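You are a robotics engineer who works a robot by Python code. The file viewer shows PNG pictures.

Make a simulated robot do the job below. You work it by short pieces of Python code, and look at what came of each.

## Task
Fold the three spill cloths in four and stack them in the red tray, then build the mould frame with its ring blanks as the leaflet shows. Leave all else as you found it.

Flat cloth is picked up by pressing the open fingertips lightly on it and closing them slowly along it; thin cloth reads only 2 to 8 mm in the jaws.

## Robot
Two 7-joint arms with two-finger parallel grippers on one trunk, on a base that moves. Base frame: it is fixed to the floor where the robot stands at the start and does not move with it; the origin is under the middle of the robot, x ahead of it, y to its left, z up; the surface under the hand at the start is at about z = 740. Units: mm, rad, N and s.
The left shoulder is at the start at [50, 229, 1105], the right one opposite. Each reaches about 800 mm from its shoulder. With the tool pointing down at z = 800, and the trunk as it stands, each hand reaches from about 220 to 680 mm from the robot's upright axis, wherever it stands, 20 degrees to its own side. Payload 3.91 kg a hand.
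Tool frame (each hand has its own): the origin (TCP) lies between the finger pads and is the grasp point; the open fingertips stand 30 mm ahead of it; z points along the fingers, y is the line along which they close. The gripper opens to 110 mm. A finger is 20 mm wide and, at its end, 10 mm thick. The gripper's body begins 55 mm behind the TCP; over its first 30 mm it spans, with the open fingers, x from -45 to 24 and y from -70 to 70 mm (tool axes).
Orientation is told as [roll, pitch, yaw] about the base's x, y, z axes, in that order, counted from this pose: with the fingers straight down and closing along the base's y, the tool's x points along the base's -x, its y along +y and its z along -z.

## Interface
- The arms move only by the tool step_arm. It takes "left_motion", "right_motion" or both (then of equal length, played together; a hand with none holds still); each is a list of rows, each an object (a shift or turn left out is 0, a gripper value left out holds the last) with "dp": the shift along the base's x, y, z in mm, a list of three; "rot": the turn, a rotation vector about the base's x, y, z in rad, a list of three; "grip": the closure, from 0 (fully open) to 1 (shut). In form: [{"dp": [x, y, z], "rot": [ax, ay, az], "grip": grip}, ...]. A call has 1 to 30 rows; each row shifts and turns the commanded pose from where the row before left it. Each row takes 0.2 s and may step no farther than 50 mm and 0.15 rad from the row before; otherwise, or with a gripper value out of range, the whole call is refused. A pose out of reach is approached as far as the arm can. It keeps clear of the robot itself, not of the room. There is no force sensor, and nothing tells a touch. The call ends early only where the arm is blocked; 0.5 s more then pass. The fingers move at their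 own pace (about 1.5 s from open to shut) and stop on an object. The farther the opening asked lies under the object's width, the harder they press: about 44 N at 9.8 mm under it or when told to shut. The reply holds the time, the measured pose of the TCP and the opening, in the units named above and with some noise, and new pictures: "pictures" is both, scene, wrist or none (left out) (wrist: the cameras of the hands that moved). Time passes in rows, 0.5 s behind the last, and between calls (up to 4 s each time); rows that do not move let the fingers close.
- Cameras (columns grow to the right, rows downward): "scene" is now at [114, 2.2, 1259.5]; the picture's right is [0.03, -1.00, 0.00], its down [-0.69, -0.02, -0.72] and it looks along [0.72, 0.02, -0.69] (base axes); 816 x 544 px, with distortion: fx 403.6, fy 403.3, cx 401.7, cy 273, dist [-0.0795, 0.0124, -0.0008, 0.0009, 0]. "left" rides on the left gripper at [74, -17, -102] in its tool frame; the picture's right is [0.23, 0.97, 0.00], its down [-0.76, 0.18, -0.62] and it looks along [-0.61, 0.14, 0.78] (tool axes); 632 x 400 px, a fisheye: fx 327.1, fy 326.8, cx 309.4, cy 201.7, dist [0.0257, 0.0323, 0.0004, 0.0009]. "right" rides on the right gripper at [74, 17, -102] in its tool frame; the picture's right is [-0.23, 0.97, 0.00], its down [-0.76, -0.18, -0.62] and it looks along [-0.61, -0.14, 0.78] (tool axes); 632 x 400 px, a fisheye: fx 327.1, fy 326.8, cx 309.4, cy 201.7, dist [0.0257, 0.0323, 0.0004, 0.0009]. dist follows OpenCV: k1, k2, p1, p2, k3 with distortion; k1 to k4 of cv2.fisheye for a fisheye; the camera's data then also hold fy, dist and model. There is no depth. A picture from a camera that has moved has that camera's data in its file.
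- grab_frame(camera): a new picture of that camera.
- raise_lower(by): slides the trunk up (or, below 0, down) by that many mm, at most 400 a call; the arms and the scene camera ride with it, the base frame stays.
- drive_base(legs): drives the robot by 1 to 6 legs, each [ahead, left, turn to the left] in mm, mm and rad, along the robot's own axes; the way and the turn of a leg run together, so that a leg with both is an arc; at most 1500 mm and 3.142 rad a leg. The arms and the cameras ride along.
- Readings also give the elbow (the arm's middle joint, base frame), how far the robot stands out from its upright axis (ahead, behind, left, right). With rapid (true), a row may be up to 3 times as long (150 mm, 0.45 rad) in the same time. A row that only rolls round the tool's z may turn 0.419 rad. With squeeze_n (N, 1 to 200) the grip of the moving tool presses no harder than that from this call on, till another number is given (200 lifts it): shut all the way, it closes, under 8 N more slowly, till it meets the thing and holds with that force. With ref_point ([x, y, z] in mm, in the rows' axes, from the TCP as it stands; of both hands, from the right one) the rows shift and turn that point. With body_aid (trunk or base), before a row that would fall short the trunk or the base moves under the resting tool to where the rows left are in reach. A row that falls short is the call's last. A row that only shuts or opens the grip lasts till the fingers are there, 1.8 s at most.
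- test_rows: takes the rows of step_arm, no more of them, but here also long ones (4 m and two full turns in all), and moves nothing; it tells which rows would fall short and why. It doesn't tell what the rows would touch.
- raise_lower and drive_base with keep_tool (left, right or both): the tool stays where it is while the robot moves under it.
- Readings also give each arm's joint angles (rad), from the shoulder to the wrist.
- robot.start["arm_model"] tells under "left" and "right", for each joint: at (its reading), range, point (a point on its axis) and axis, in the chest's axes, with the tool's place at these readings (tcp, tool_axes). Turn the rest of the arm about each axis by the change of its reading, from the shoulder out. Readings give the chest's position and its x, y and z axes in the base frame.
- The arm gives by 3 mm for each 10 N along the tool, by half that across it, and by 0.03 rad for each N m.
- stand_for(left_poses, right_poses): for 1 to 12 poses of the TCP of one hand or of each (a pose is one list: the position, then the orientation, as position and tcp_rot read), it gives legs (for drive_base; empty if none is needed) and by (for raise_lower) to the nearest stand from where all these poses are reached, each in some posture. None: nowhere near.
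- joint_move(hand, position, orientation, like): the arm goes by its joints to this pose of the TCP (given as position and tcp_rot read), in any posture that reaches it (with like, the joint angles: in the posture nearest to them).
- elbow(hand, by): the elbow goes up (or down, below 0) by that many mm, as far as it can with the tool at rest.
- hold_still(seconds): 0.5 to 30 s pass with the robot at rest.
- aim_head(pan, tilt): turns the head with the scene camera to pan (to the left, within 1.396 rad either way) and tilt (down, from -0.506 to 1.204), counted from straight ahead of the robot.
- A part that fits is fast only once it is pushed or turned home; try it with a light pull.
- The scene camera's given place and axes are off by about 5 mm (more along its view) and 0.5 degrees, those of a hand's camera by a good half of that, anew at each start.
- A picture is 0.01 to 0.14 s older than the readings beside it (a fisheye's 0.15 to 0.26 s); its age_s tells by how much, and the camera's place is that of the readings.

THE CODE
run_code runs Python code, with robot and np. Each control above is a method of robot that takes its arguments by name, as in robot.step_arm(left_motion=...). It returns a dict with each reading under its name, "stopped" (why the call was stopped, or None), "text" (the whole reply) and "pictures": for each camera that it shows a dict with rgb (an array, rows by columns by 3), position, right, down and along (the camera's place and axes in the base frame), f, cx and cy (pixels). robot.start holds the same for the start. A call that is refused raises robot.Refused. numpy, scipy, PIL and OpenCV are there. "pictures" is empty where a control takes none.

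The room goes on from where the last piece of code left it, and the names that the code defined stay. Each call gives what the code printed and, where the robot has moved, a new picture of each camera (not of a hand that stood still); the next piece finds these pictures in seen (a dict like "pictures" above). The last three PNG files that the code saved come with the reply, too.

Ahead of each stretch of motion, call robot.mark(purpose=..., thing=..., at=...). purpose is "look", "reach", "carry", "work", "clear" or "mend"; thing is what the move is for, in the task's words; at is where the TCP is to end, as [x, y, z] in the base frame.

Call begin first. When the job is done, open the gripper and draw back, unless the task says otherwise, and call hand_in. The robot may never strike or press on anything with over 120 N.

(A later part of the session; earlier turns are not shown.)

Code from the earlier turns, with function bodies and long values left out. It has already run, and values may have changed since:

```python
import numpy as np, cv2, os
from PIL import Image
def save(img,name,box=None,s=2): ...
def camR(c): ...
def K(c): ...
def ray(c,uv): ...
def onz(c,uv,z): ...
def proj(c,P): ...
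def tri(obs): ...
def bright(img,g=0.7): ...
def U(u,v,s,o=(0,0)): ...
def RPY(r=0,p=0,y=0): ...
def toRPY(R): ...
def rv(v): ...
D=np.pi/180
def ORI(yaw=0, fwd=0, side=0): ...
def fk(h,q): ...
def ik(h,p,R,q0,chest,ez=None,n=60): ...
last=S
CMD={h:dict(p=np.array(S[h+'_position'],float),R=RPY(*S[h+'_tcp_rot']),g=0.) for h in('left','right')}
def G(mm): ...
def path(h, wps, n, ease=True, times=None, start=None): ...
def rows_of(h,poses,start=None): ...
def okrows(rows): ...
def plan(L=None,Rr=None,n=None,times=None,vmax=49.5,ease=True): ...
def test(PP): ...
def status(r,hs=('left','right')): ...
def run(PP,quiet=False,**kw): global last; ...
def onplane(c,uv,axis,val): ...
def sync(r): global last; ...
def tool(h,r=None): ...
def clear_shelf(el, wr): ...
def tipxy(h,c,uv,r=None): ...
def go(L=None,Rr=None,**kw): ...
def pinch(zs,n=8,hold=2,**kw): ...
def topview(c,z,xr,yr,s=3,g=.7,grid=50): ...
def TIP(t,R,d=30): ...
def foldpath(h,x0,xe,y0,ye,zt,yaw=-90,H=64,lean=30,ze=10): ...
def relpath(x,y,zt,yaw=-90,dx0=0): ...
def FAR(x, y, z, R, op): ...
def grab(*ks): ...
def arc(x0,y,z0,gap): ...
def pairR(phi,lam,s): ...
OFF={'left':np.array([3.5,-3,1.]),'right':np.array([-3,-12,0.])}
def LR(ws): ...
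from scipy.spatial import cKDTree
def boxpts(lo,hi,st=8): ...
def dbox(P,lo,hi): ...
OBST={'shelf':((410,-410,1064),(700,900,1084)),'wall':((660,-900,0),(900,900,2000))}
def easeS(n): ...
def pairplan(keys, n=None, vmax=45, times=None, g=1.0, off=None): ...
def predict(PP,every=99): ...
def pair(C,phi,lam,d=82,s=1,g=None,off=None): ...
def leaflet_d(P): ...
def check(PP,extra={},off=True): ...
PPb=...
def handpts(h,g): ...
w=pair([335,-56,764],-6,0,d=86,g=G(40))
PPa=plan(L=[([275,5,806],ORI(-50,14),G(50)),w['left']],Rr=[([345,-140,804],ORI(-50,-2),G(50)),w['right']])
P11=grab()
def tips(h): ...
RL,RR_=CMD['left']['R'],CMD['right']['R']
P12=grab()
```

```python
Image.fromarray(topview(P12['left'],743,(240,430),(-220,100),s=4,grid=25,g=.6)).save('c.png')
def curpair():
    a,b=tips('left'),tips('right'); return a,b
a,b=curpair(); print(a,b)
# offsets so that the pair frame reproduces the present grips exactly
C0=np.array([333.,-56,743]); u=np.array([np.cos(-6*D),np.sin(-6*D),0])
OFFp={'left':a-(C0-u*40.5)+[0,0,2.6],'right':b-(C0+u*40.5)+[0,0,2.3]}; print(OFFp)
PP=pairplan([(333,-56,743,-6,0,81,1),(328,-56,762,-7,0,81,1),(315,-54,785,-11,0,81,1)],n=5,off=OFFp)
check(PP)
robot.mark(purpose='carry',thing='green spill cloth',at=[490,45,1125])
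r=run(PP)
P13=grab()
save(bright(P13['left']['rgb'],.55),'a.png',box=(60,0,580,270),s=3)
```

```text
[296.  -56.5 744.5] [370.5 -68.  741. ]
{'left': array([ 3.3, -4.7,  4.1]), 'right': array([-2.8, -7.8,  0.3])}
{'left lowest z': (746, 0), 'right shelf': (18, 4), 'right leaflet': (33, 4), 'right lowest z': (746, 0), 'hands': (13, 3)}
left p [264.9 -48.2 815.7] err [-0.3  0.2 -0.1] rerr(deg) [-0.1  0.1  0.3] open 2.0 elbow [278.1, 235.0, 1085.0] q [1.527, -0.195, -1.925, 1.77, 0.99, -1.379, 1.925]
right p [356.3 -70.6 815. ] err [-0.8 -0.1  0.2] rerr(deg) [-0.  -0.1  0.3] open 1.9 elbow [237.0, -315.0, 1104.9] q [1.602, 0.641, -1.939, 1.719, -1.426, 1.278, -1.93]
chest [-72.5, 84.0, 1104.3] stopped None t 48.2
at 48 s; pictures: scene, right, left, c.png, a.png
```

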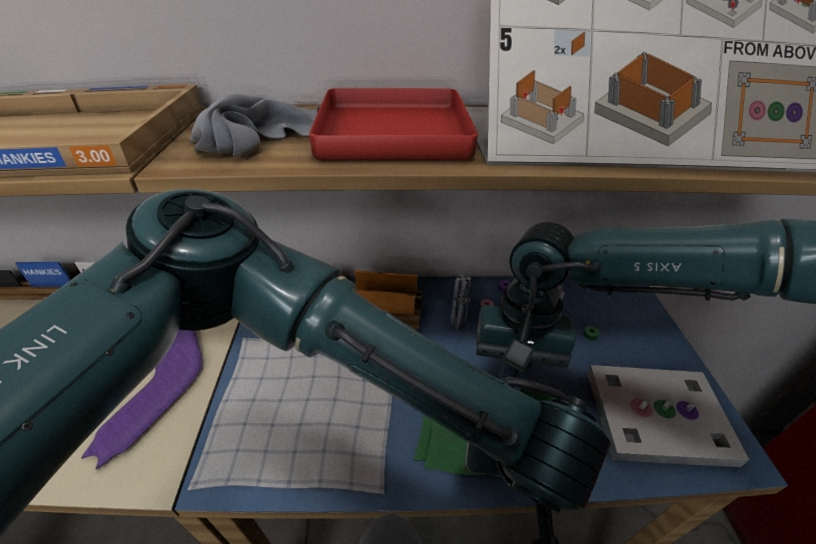

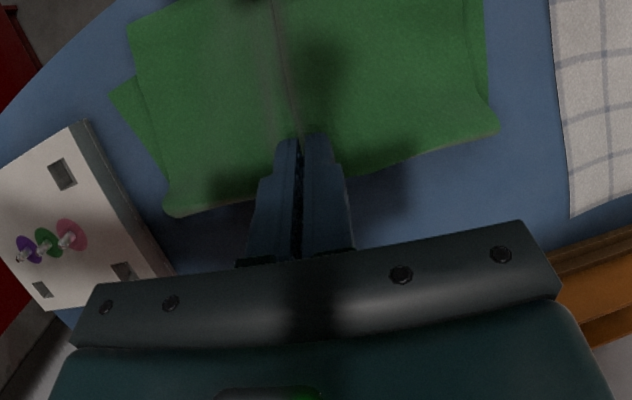

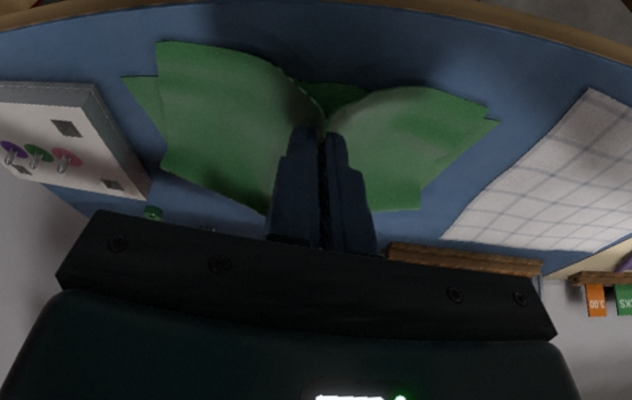

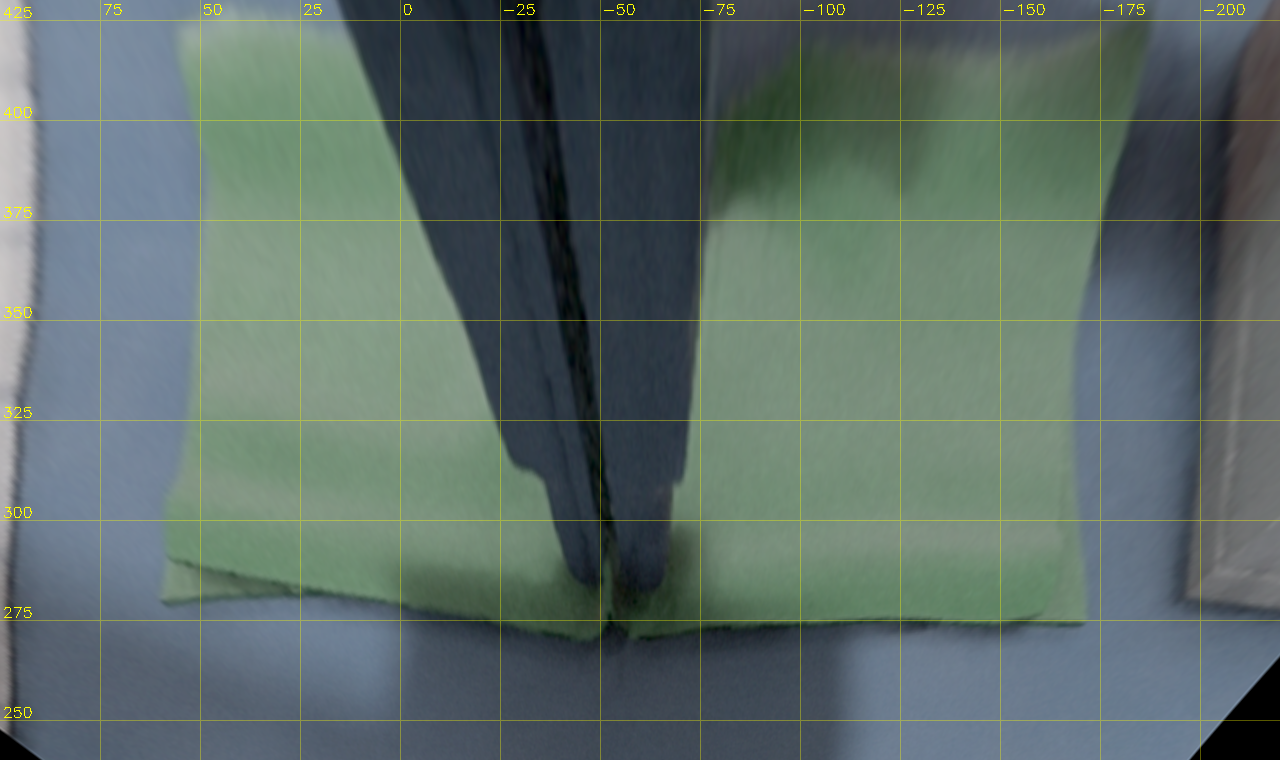

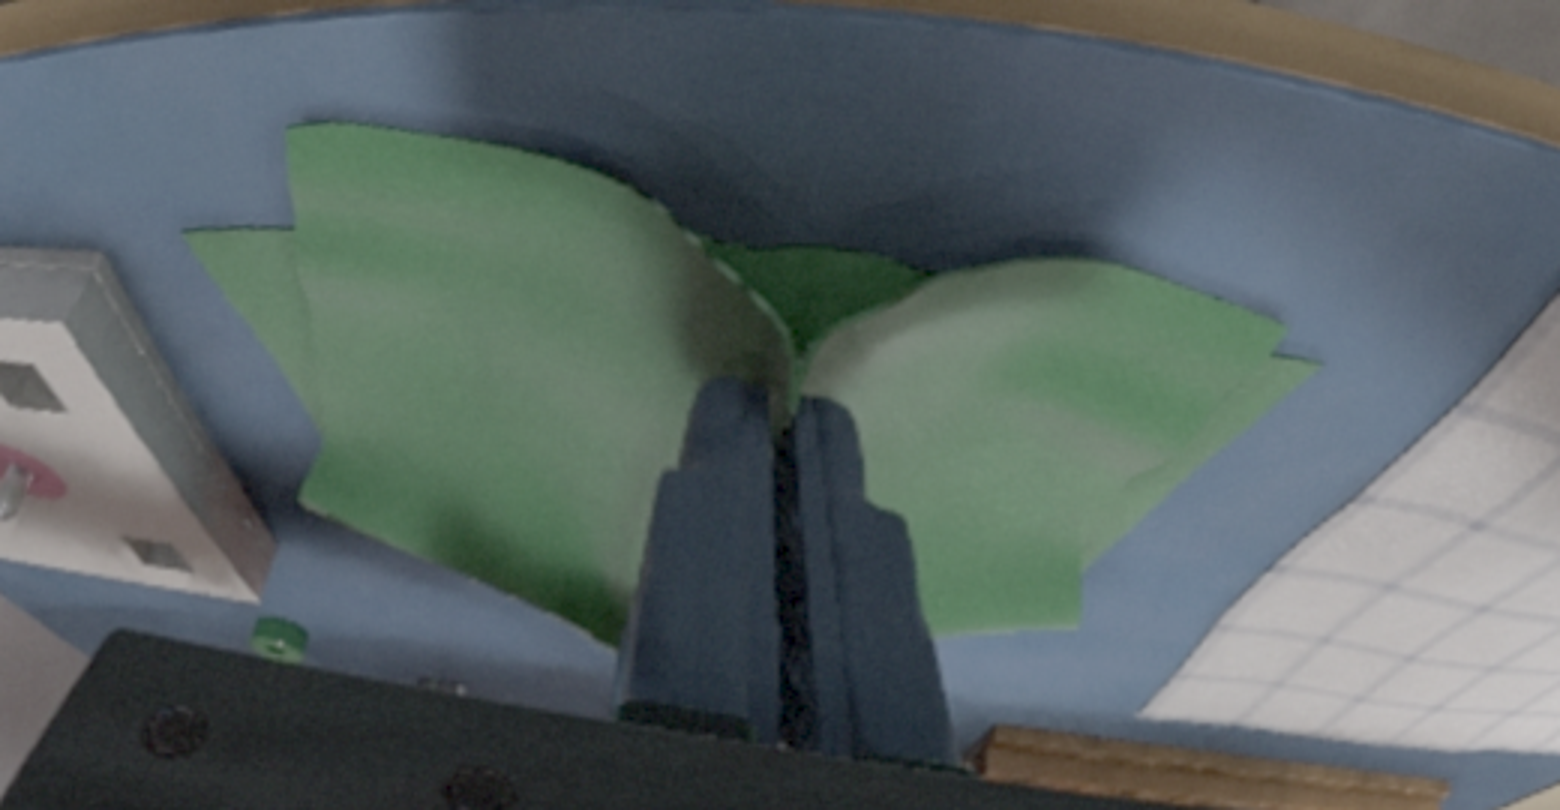

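```python
robot.mark(purpose='mend',thing='green spill cloth',at=[282,-55,772])
PP=pairplan([(315,-54,785,-11,0,81,1),(329,-56,764,-7,0,81,1),(333,-56,741,-6,0,81,1)],n=6,off=OFFp)
for i in range(6):
    for h in PP:
        p,R,g=PP[h][5]; PP[h].append((p,R,G(min(1,(i+1)/6)*44) if h=='left' else 1.))
r=run(PP)
P14=grab()
Image.fromarray(topview(P14['left'],743,(240,430),(-220,100),s=4,grid=25,g=.6)).save('a.png')
save(bright(P14['right']['rgb'],.6),'b.png',box=(30,0,580,270),s=3)
```

```text
left p [282.3 -54.4 773.7] err [-0.2  0.7  1.9] rerr(deg) [-0.2 -0.2 -0.1] open 43.6 elbow [271.0, 222.0, 1059.0] q [1.443, -0.237, -1.998, 1.62, 0.942, -1.33, 1.957]
right p [374.4 -68.1 773.2] err [-1.3  0.4  2.4] rerr(deg) [-0.  -0.3 -0.1] open 2.0 elbow [248.1, -296.0, 1082.0] q [1.513, 0.569, -1.955, 1.576, -1.463, 1.234, -2.066]
chest [-72.9, 84.3, 1104.5] stopped None t 52.6
at 53 s; pictures: scene, right, left, a.png, b.png
```

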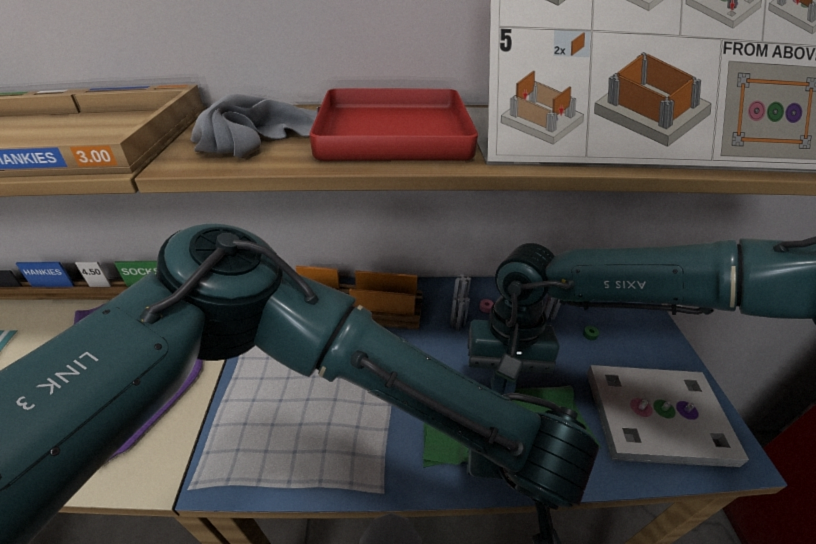

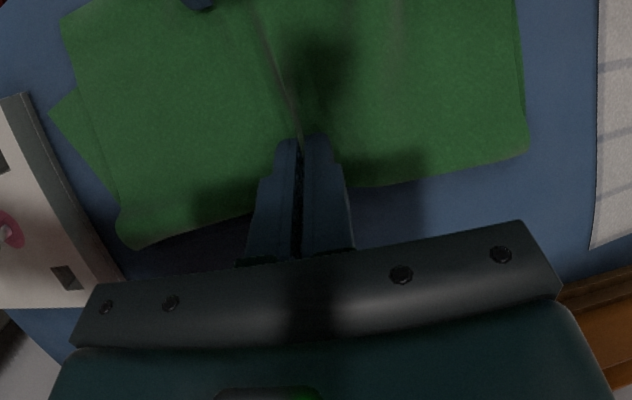

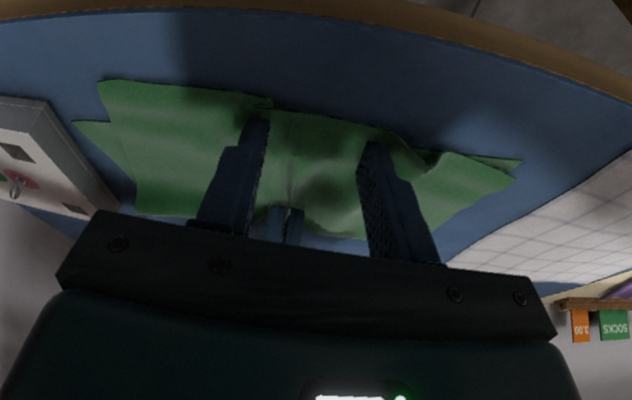

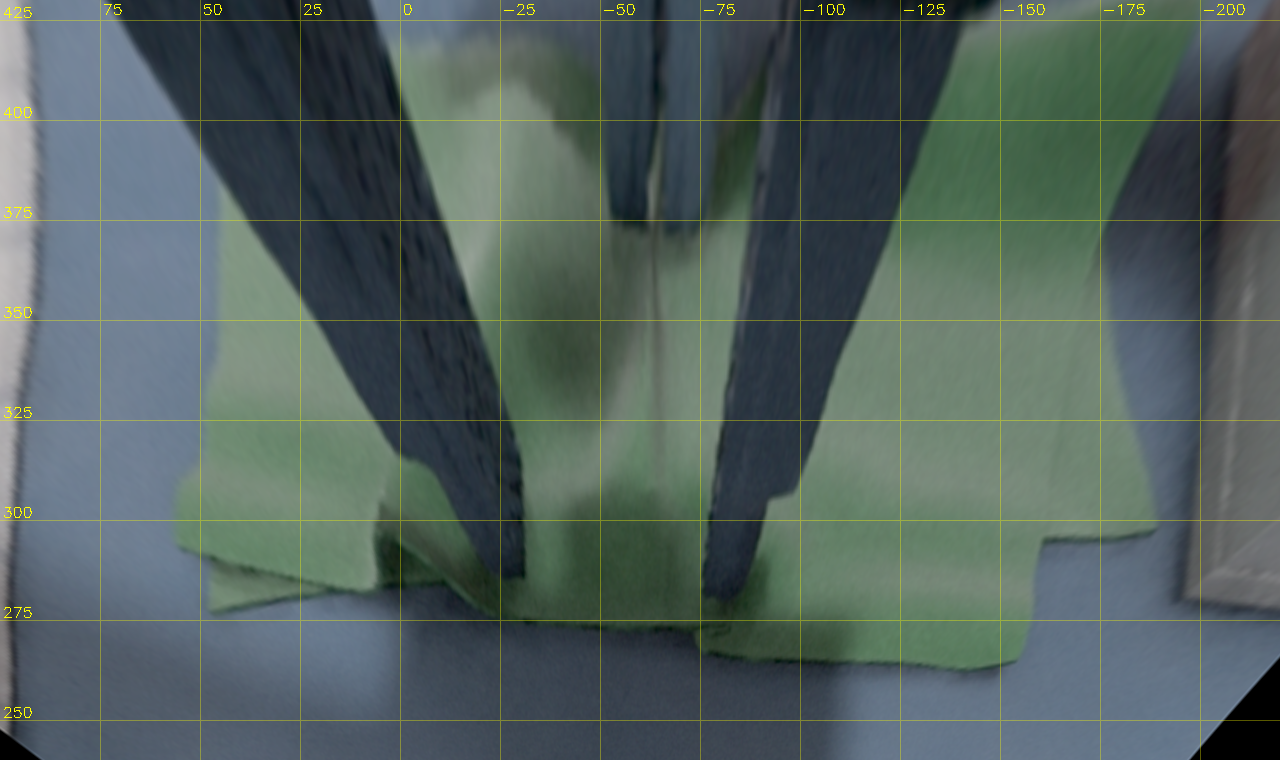

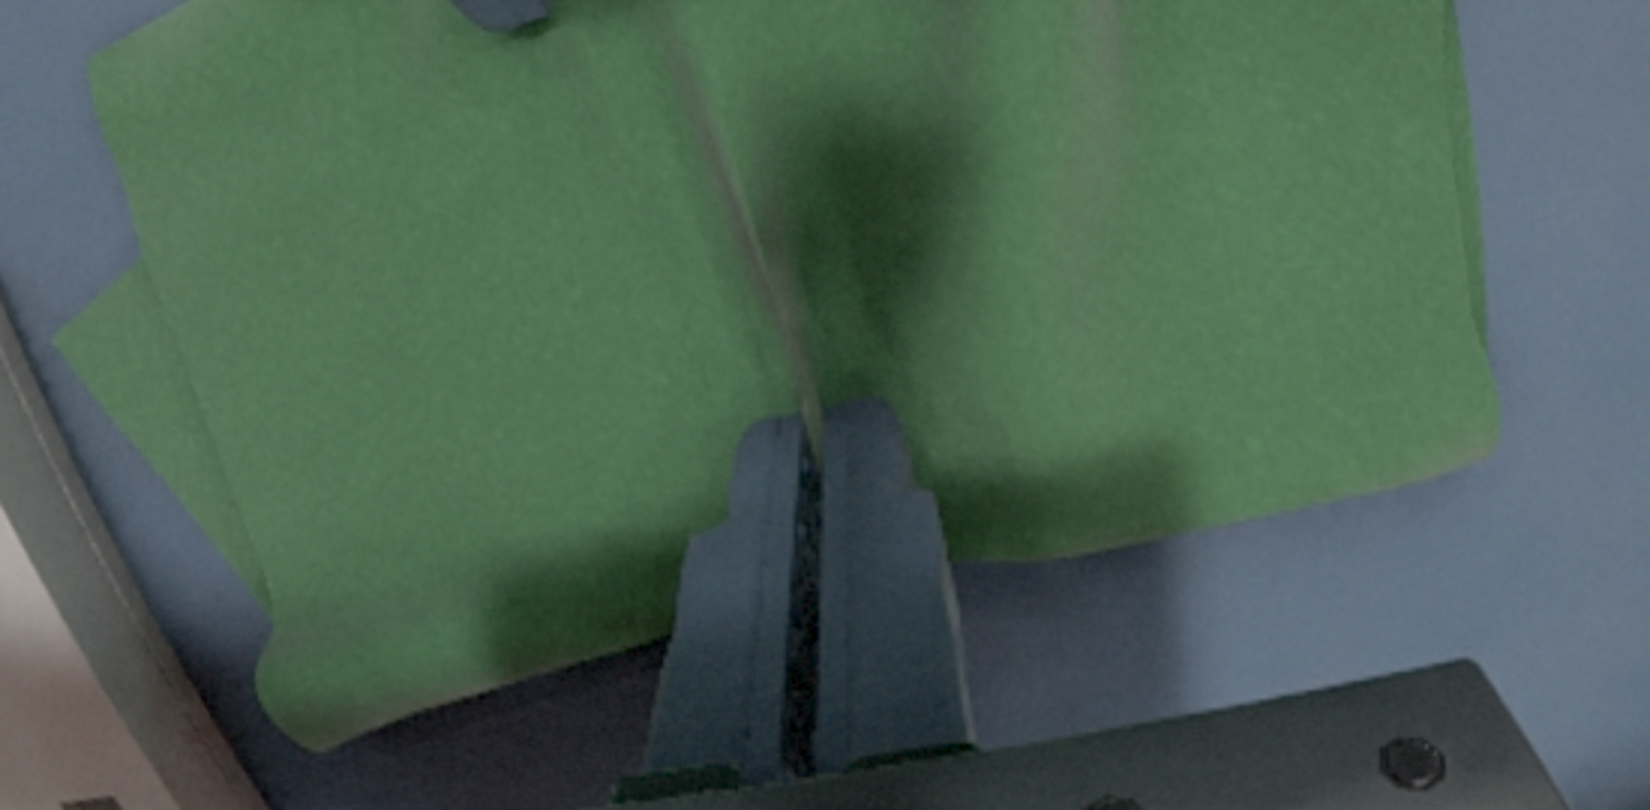

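```python
c=CMD['right']; RRv=ORI(-30)
PP={'right':[(c['p'],c['R'],G(8*(i+1))) for i in range(5)]}
run(PP,quiet=True)
RLv=ORI(-2)
PP=plan(L=[(CMD['left']['p']+[0,0,12],None),(TIP([296,-52,762],ORI(-4,16)),ORI(-4,16)),(TIP([297,-50,752],RLv),RLv,G(40))],
        Rr=[(c['p']+[3,-8,22],None),([372,-150,815],ORI(-25,-5)),([345,-200,825],ORI(-45),G(30))],n=9,times=[1.5,5,9])
check(PP);test(PP);predict(PP)
r=run(PP)
P15=grab()
Image.fromarray(topview(P15['left'],743,(240,430),(-220,100),s=4,grid=25,g=.6)).save('a.png')
```

```text
{'left lowest z': (742, 0), 'right shelf': (16, 5), 'right leaflet': (31, 4), 'right lowest z': (745, 0), 'hands': (1, 6)}
9 rows: every row is in reach
left 8 [297. -50. 782.] e0 elb [ 273.   241.3 1042.2] wr [297. -50. 972.] shelf 77 [1.38, -0.17, -1.8, 1.35, 1.42, -1.34, 1.52]
left forearm-shelf room 74
right 8 [ 345. -200.  825.] e0 elb [ 148.7 -403.6 1117.2] wr [ 345.1 -200.  1015. ] shelf 41 [1.69, 1.04, -2.02, 1.92, -1.63, 1.23, -1.48]
right forearm-shelf room 23
Traceback (most recent call last):
  File "code37", line 9, in <module>
    r=run(PP)
  File "code5", line 85, in run
    r=robot.step_arm(**{h+'_motion':rows_of(h,v) for h,v in sub.items()},**kw); last=r
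Refused: row 4 steps farther than a row can; nothing moved
at 55 s; pictures: scene, right
```

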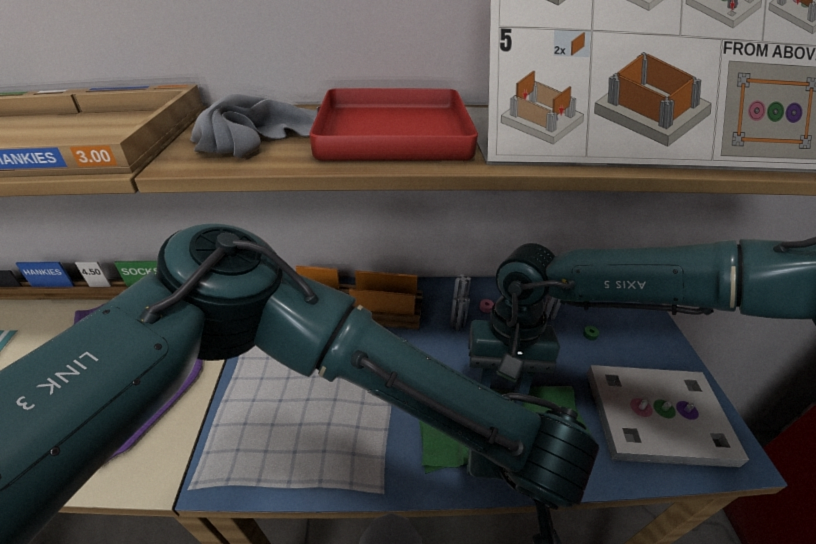

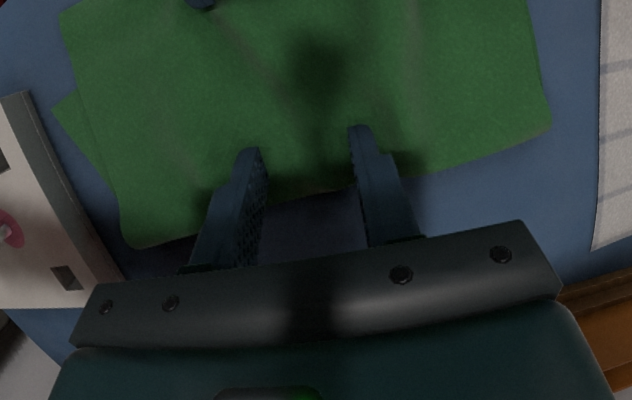

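```python
def clear(PP,extra={},off=True):
    n=len(next(iter(PP.values()))); res={}
    def upd(k,v,i):
        if k not in res or v<res[k][0]: res[k]=(round(float(v)),i)
    for i in range(n):
        W={}
        for h in('left','right'):
            p,R,g=PP[h][i] if h in PP else (CMD[h]['p'],CMD[h]['R'],CMD[h]['g'])
            W[h]=handpts(h,g)@R.T+p-(OFF[h] if off else 0)
            if h in PP:
                for k,b in {**OBST,**extra}.items(): upd(h+' '+k,dbox(W[h],*b),i)
                upd(h+' leaflet',leaflet_d(W[h]) if W[h][:,2].max()>1075 else 99,i); upd(h+' zmin',W[h][:,2].min(),i)
        upd('hands',cKDTree(W['left']).query(W['right'])[0].min(),i)
    ch=np.array(last['chest position'],float)
    for h,v in PP.items():
        q=np.array(last[h+'_joint angles'])
        for i,(p,R,g) in enumerate(v):
            q,e,pts=ik(h,p,R,q,ch); upd(h+' forearm',clear_shelf(pts[3],pts[5]),i)
    return res
def do(PP,margin=8,extra={},dry=False,ignore=(),**kw):
    res=clear(PP,extra); print({k:v for k,v in res.items() if v[0]<40 or 'zmin' in k})
    bad=[k for k,v in res.items() if 'zmin' not in k and v[0]<margin and k not in ignore]
    n=len(next(iter(PP.values())))
    ok=all(okrows(rows_of(h,v)) for h,v in PP.items())
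    t=test(PP)
    if bad or not ok or 'every row is in reach' not in t['text']:
        if dry: print('NOT OK',bad,ok); return
        raise RuntimeError(f'not run: {bad} rows ok {ok}')
    if not dry: return run(PP,**kw)
c=CMD['right']
PP=plan(L=[(CMD['left']['p']+[0,0,10],None),(TIP([296,-54,762],ORI(-6,26)),ORI(-6,26)),(TIP([297,-50,752],RLv),RLv,G(40))],
        Rr=[(c['p']+[4,-8,20],None),([378,-165,808],ORI(-8,-8)),([350,-205,820],ORI(-40),G(30))],times=[1.5,5,10])
r=do(PP)
P15=grab()
Image.fromarray(topview(P15['left'],743,(240,430),(-220,100),s=4,grid=25,g=.6)).save('a.png')
```

```text
{'left zmin': (741, 0), 'right shelf': (16, 8), 'right zmin': (743, 0), 'hands': (7, 12), 'right forearm': (24, 8)}
13 rows: every row is in reach
Traceback (most recent call last):
  File "code38", line 34, in <module>
    r=do(PP)
  File "code38", line 29, in do
    raise RuntimeError(f'not run: {bad} rows ok {ok}')
RuntimeError: not run: ['hands'] rows ok True
at 55 s; pictures: scene
```

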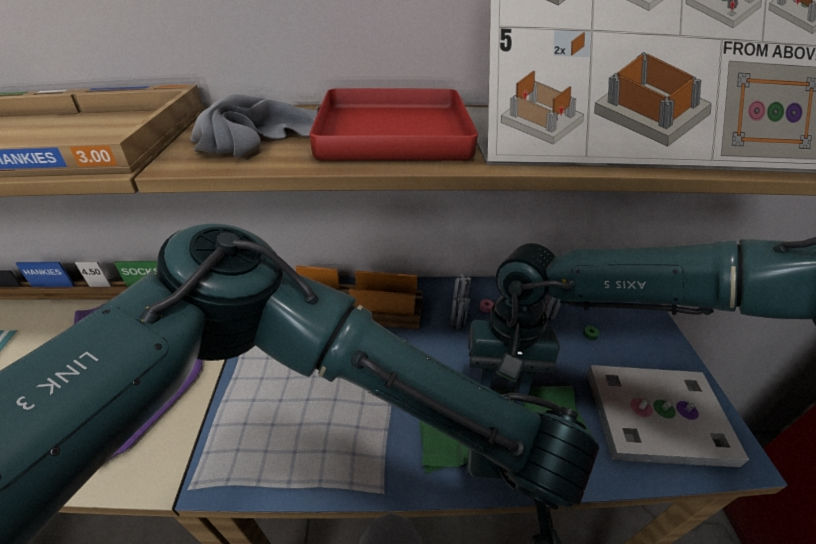

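```python
PP=plan(L=[(CMD['left']['p']+[0,0,10],None),(TIP([296,-54,762],ORI(-6,26)),ORI(-6,26)),(TIP([297,-50,752],RLv),RLv,G(40))],
        Rr=[(c['p']+[4,-8,20],None),([378,-165,806],ORI(-8,-8)),([362,-228,818],ORI(-28),G(30))],times=[1.5,5,9])
r=do(PP)
P15=grab()
Image.fromarray(topview(P15['left'],743,(240,430),(-220,100),s=4,grid=25,g=.6)).save('a.png')
```

```text
{'left zmin': (741, 0), 'right shelf': (19, 8), 'right zmin': (743, 0), 'hands': (15, 0), 'right forearm': (26, 8)}
12 rows: every row is in reach
left p [296.7 -49.6 782. ] err [-0.3  0.4  0. ] rerr(deg) [ 0.1  0.5 -0.1] open 40.6 elbow [273.0, 240.9, 1041.1] q [1.377, -0.169, -1.792, 1.346, 1.429, -1.349, 1.515]
right p [ 361.8 -227.9  818.3] err [-0.2  0.1  0.3] rerr(deg) [ 0.2 -0.3 -0.3] open 30.0 elbow [142.1, -408.1, 1110.0] q [1.656, 1.072, -1.988, 1.831, -1.621, 1.223, -1.888]
chest [-72.4, 84.0, 1103.9] stopped None t 57.7
at 58 s; pictures: scene, right, left, a.png
```

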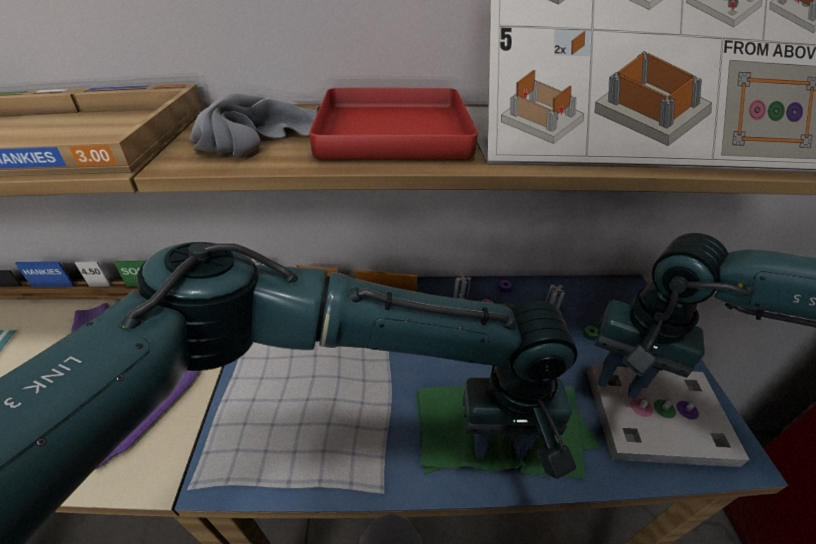

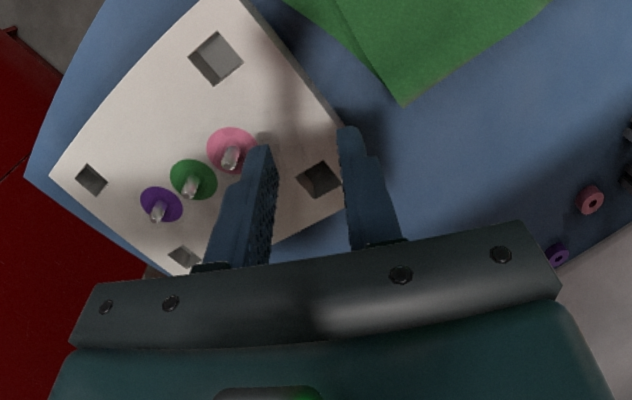

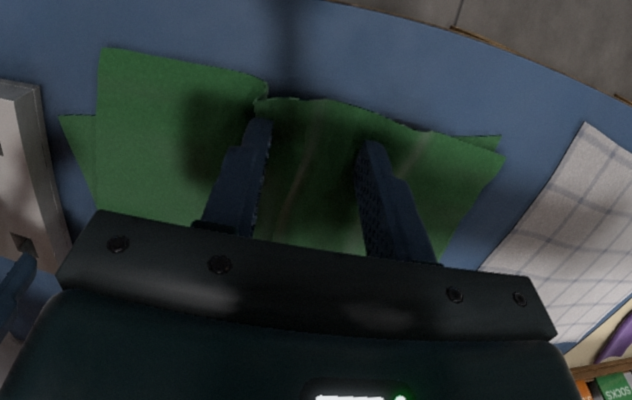

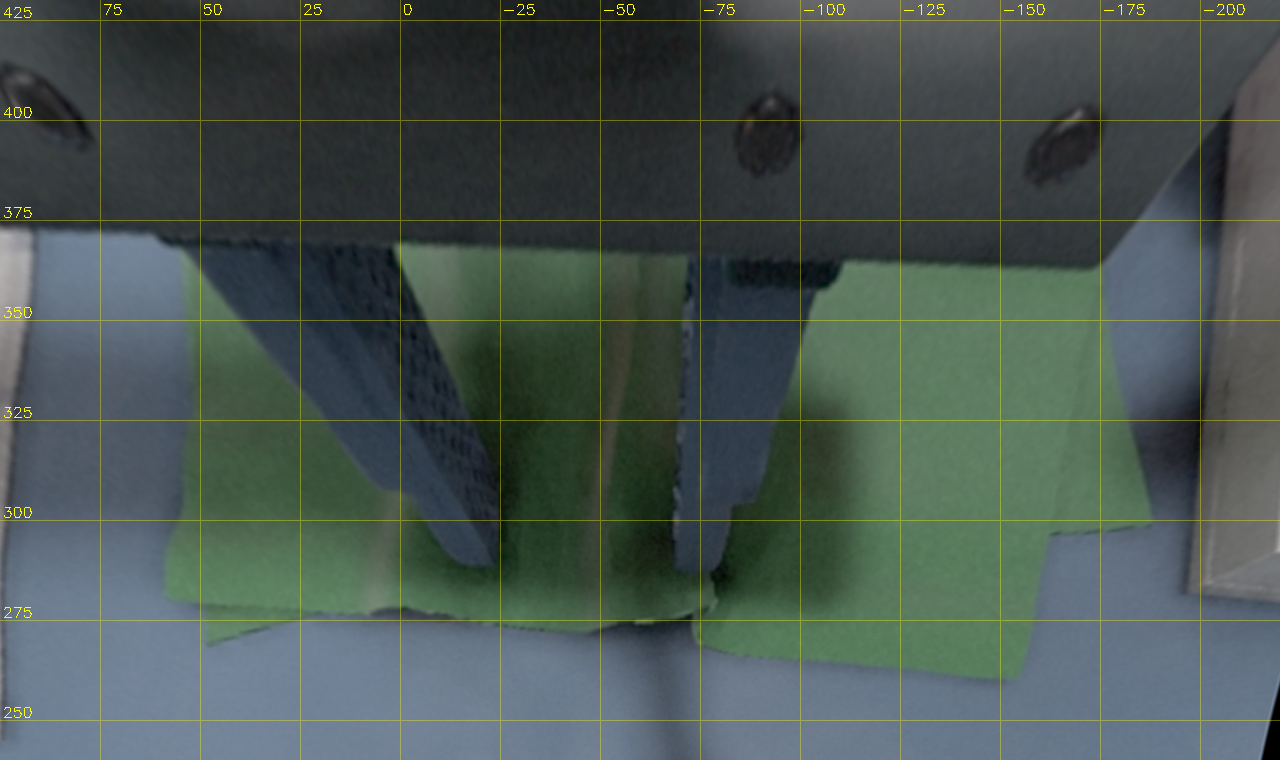

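```python
r=go(L=[(TIP([304,-26,750],RLv),),(TIP([304,-26,739],RLv),)],n=4,times=[1,2])
r=pinch({'left':CMD['left']['p'][2]},n=10)
P16=grab('left','scene')
Image.fromarray(topview(P16['left'],743,(240,430),(-220,100),s=4,grid=25,g=.6)).save('a.png')
```

```text
left p [304.2 -25.7 772.3] err [0.2 0.3 3.3] rerr(deg) [ 0.   0.3 -0.2] open 40.6 elbow [276.9, 264.1, 1037.0] q [1.365, -0.098, -1.805, 1.4, 1.405, -1.332, 1.501]
chest [-72.9, 84.3, 1104.1] stopped None t 58.7
left p [304.1 -26.8 772.3] err [ 0.1 -0.8  3.3] rerr(deg) [-0.2 -0.1 -0. ] open 8.8 elbow [276.9, 264.1, 1037.0] q [1.365, -0.096, -1.803, 1.405, 1.396, -1.328, 1.51]
chest [-72.7, 84.0, 1103.9] stopped None t 67.9
at 68 s; pictures: scene, left, a.png
```

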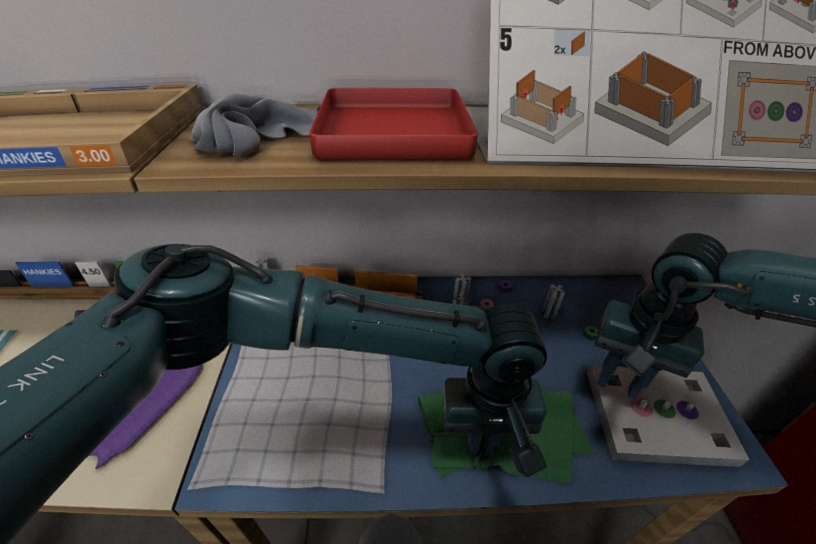

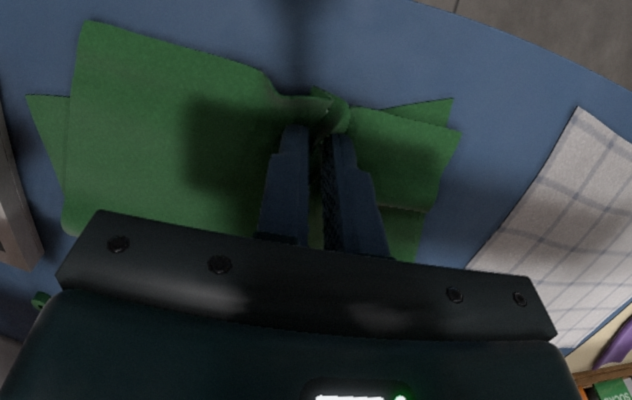

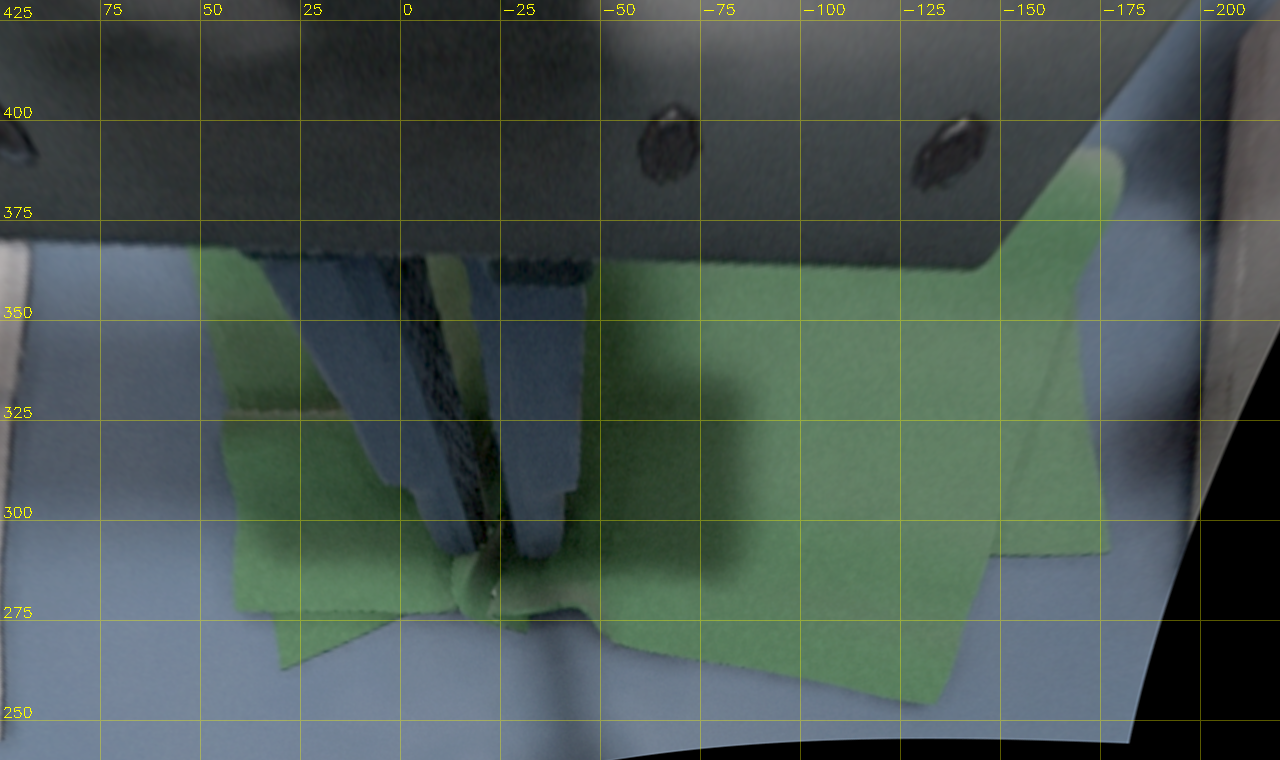

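```python
c=CMD['left']
run({'left':[(c['p']+[0,0,1],c['R'],G(9+7*(i+1))) for i in range(5)]},quiet=True)
c=CMD['left']
PP=plan(L=[(c['p']+[0,2,18],None),([298,25,812],ORI(-45),G(36)),([296,48,812],ORI(-90),G(30))],
        Rr=[([345,-215,818],ORI(-40)),([305,-180,815],ORI(-65)),([282,-150,810],ORI(-90),G(30))],times=[1.5,6,12])
r=do(PP)
P17=grab()
Image.fromarray(topview(P17['left'],743,(230,430),(-60,100),s=5,grid=25,g=.6)).save('a.png')
Image.fromarray(topview(P17['right'],742,(230,430),(-220,-60),s=5,grid=25,g=.6)).save('b.png')
```

```text
{'left zmin': (741, 0), 'right shelf': (28, 0), 'right zmin': (780, 18), 'hands': (14, 6), 'right forearm': (34, 0)}
21 rows: every row is in reach
left p [295.7  48.  812.1] err [-0.3  0.   0.1] rerr(deg) [-0.  -0.1 -0.2] open 30.6 elbow [285.9, 338.1, 1081.0] q [1.501, 0.145, -1.833, 1.728, 1.454, -1.312, 0.033]
right p [ 281.8 -150.9  810.3] err [-0.2 -0.9  0.3] rerr(deg) [-0.  -0.1 -0.2] open 30.0 elbow [152.1, -402.0, 1103.9] q [1.595, 1.033, -1.993, 2.162, -1.794, 1.232, -0.401]
chest [-72.1, 83.9, 1108.0] stopped None t 73.8
at 74 s; pictures: scene, right, left, a.png, b.png
```

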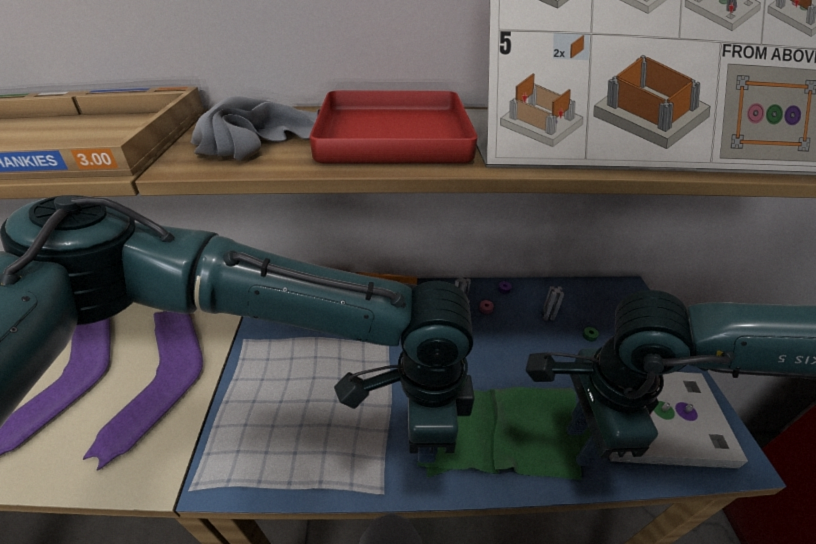

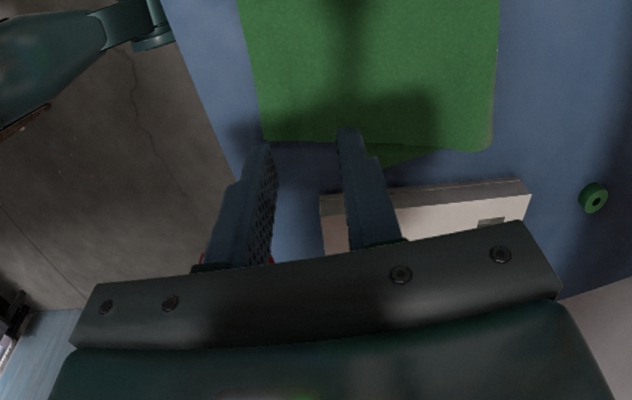

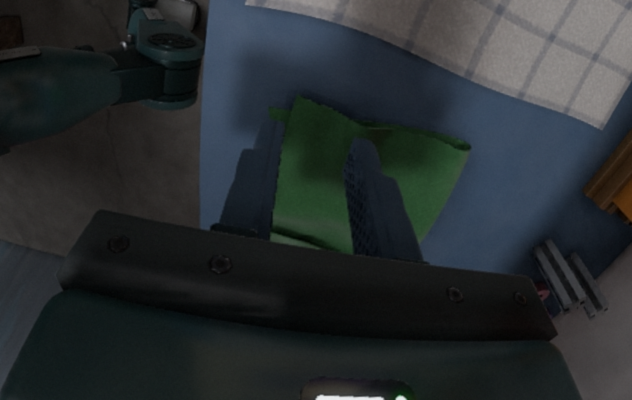

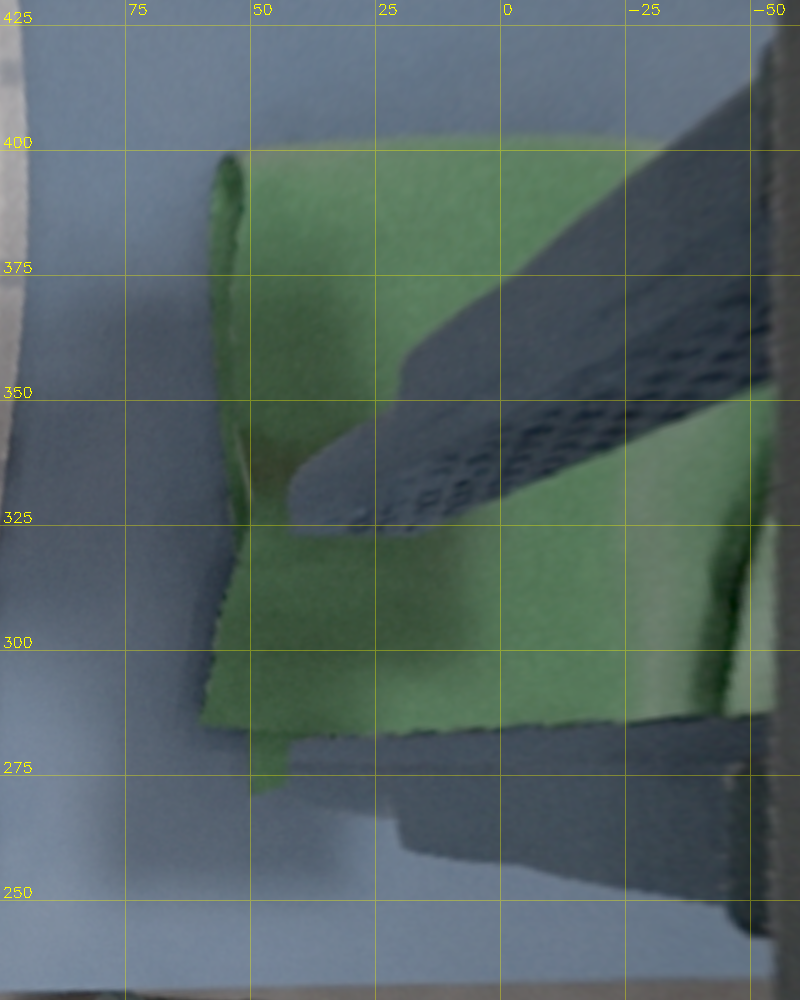

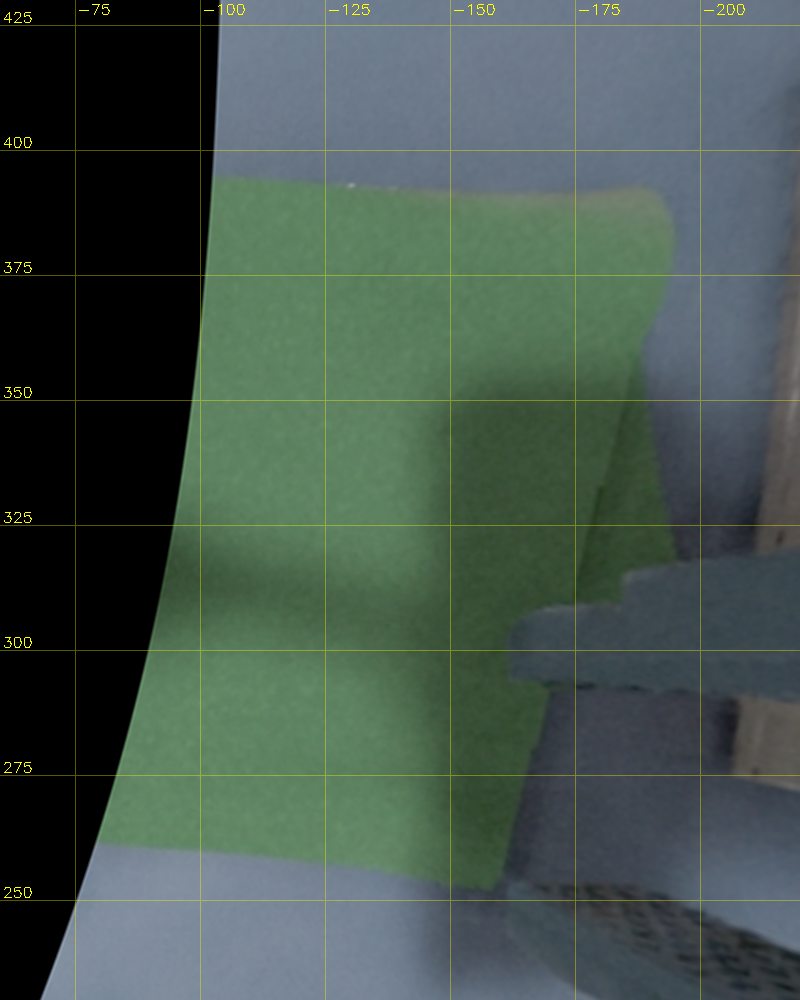

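```python
RL=pairR(-96,0,25); RR_=pairR(-100,0,0)
PP=plan(L=[(TIP([302.6,38.5,756],RL),RL,G(26)),(TIP([302.6,38.5,745.3],RL),RL)],Rr=[(TIP([275,-148,751],RR_),RR_,G(26)),(TIP([275,-148,739.5],RR_),RR_)],n=8,times=[5,8])
r=do(PP)
```

```text
{'left zmin': (740, 7), 'right zmin': (740, 7)}
8 rows: every row is in reach
Traceback (most recent call last):
  File "code42", line 4, in <module>
    r=do(PP)
  File "code38", line 29, in do
    raise RuntimeError(f'not run: {bad} rows ok {ok}')
RuntimeError: not run: [] rows ok False
at 74 s; pictures: scene
```

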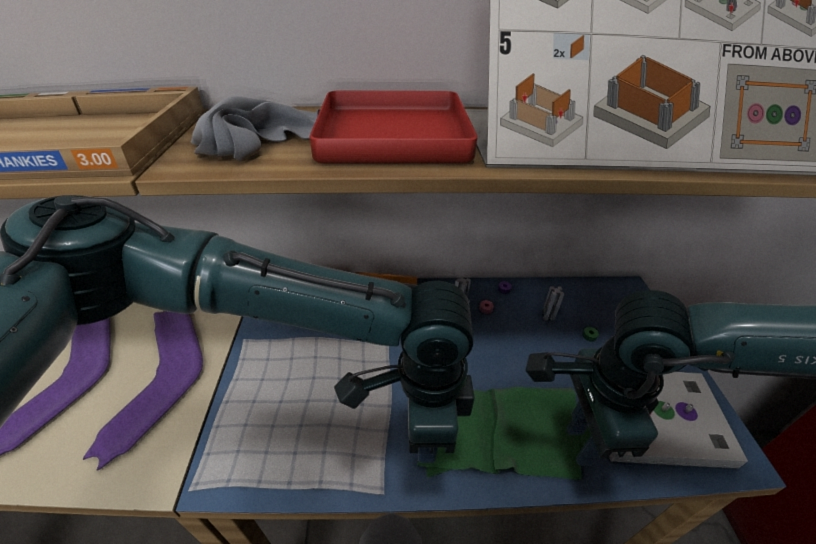

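```python
PP=plan(L=[(TIP([302.6,38.5,756],RL),RL,G(26)),(TIP([302.6,38.5,745.3],RL),RL)],Rr=[(TIP([275,-148,751],RR_),RR_,G(26)),(TIP([275,-148,739.5],RR_),RR_)],times=[5,7])
r=do(PP)
```

```text
{'left zmin': (740, 7), 'right zmin': (739, 7)}
8 rows: every row is in reach
left p [303.8  51.1 772.5] err [-0.1 -0.   0. ] rerr(deg) [ 0.1 -0.2 -0.1] open 26.6 elbow [259.8, 415.2, 1027.0] q [1.312, 0.398, -1.796, 1.785, 1.375, -0.89, -0.276]
right p [ 274.7 -148.5  771.6] err [-0.3 -0.5  2.1] rerr(deg) [-0.1 -0.  -0.1] open 26.5 elbow [158.1, -397.0, 1084.2] q [1.496, 1.005, -2.014, 2.131, -1.895, 1.173, -0.192]
chest [-72.7, 84.2, 1105.9] stopped None t 75.7
at 76 s; pictures: scene, right, left
```

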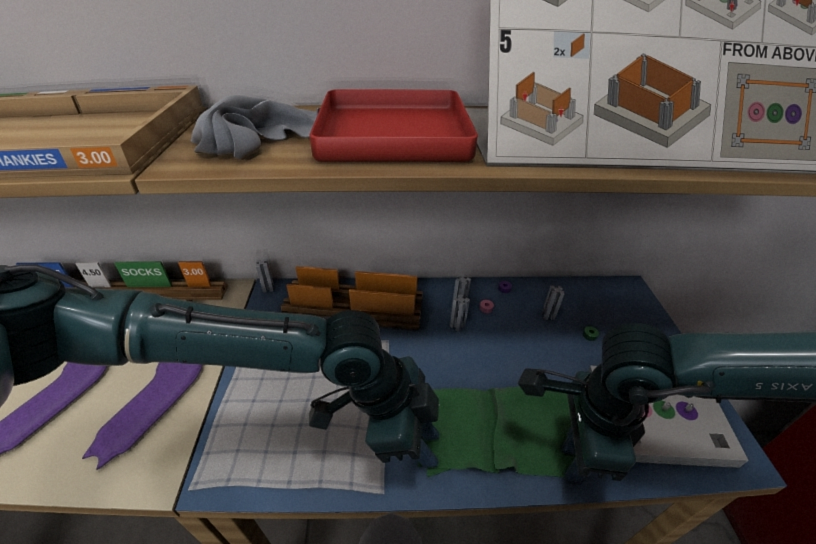

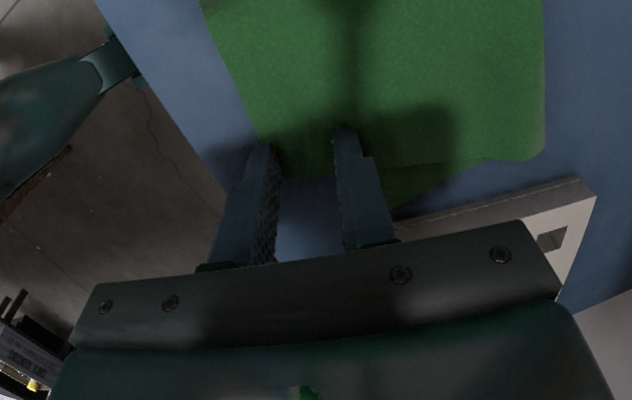

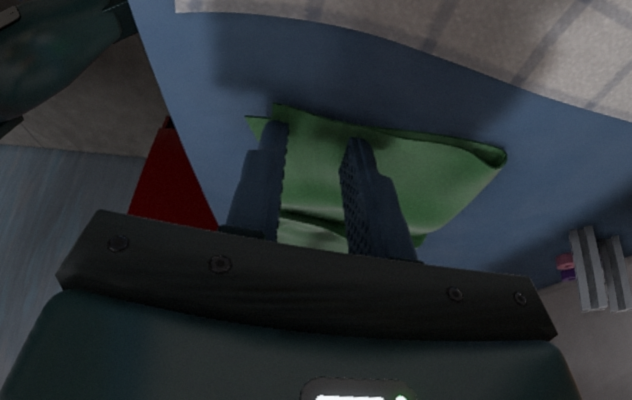

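```python
r=go(L=[(CMD['left']['p']-[0,0,2],)],n=1)
r=pinch({'left':CMD['left']['p'][2],'right':CMD['right']['p'][2]},n=7,hold=1)
P18=grab('left','right')
save(bright(P18['left']['rgb'],.55),'a.png',box=(200,60,540,260),s=4)
save(bright(P18['right']['rgb'],.6),'b.png',box=(200,20,560,240),s=4)
```

```text
left p [304.   50.9 771.8] err [ 0.1 -0.2  1.3] rerr(deg) [-0.  -0.3 -0.1] open 26.8 elbow [260.1, 414.8, 1026.0] q [1.311, 0.398, -1.796, 1.785, 1.372, -0.888, -0.276]
chest [-72.9, 84.2, 1105.9] stopped None t 76.3
left p [303.5  51.3 771.9] err [-0.4  0.2  1.4] rerr(deg) [ 0.1 -0.4 -0. ] open 2.0 elbow [260.0, 416.0, 1026.0] q [1.311, 0.4, -1.796, 1.789, 1.367, -0.89, -0.271]
right p [ 274.9 -148.1  771.8] err [-0.1 -0.1  2.3] rerr(deg) [-0.1 -0.  -0. ] open 1.1 elbow [158.1, -397.0, 1084.2] q [1.494, 1.004, -2.012, 2.131, -1.895, 1.175, -0.194]
chest [-72.8, 84.3, 1105.8] stopped None t 84.3
at 84 s; pictures: scene, right, left, a.png, b.png
```

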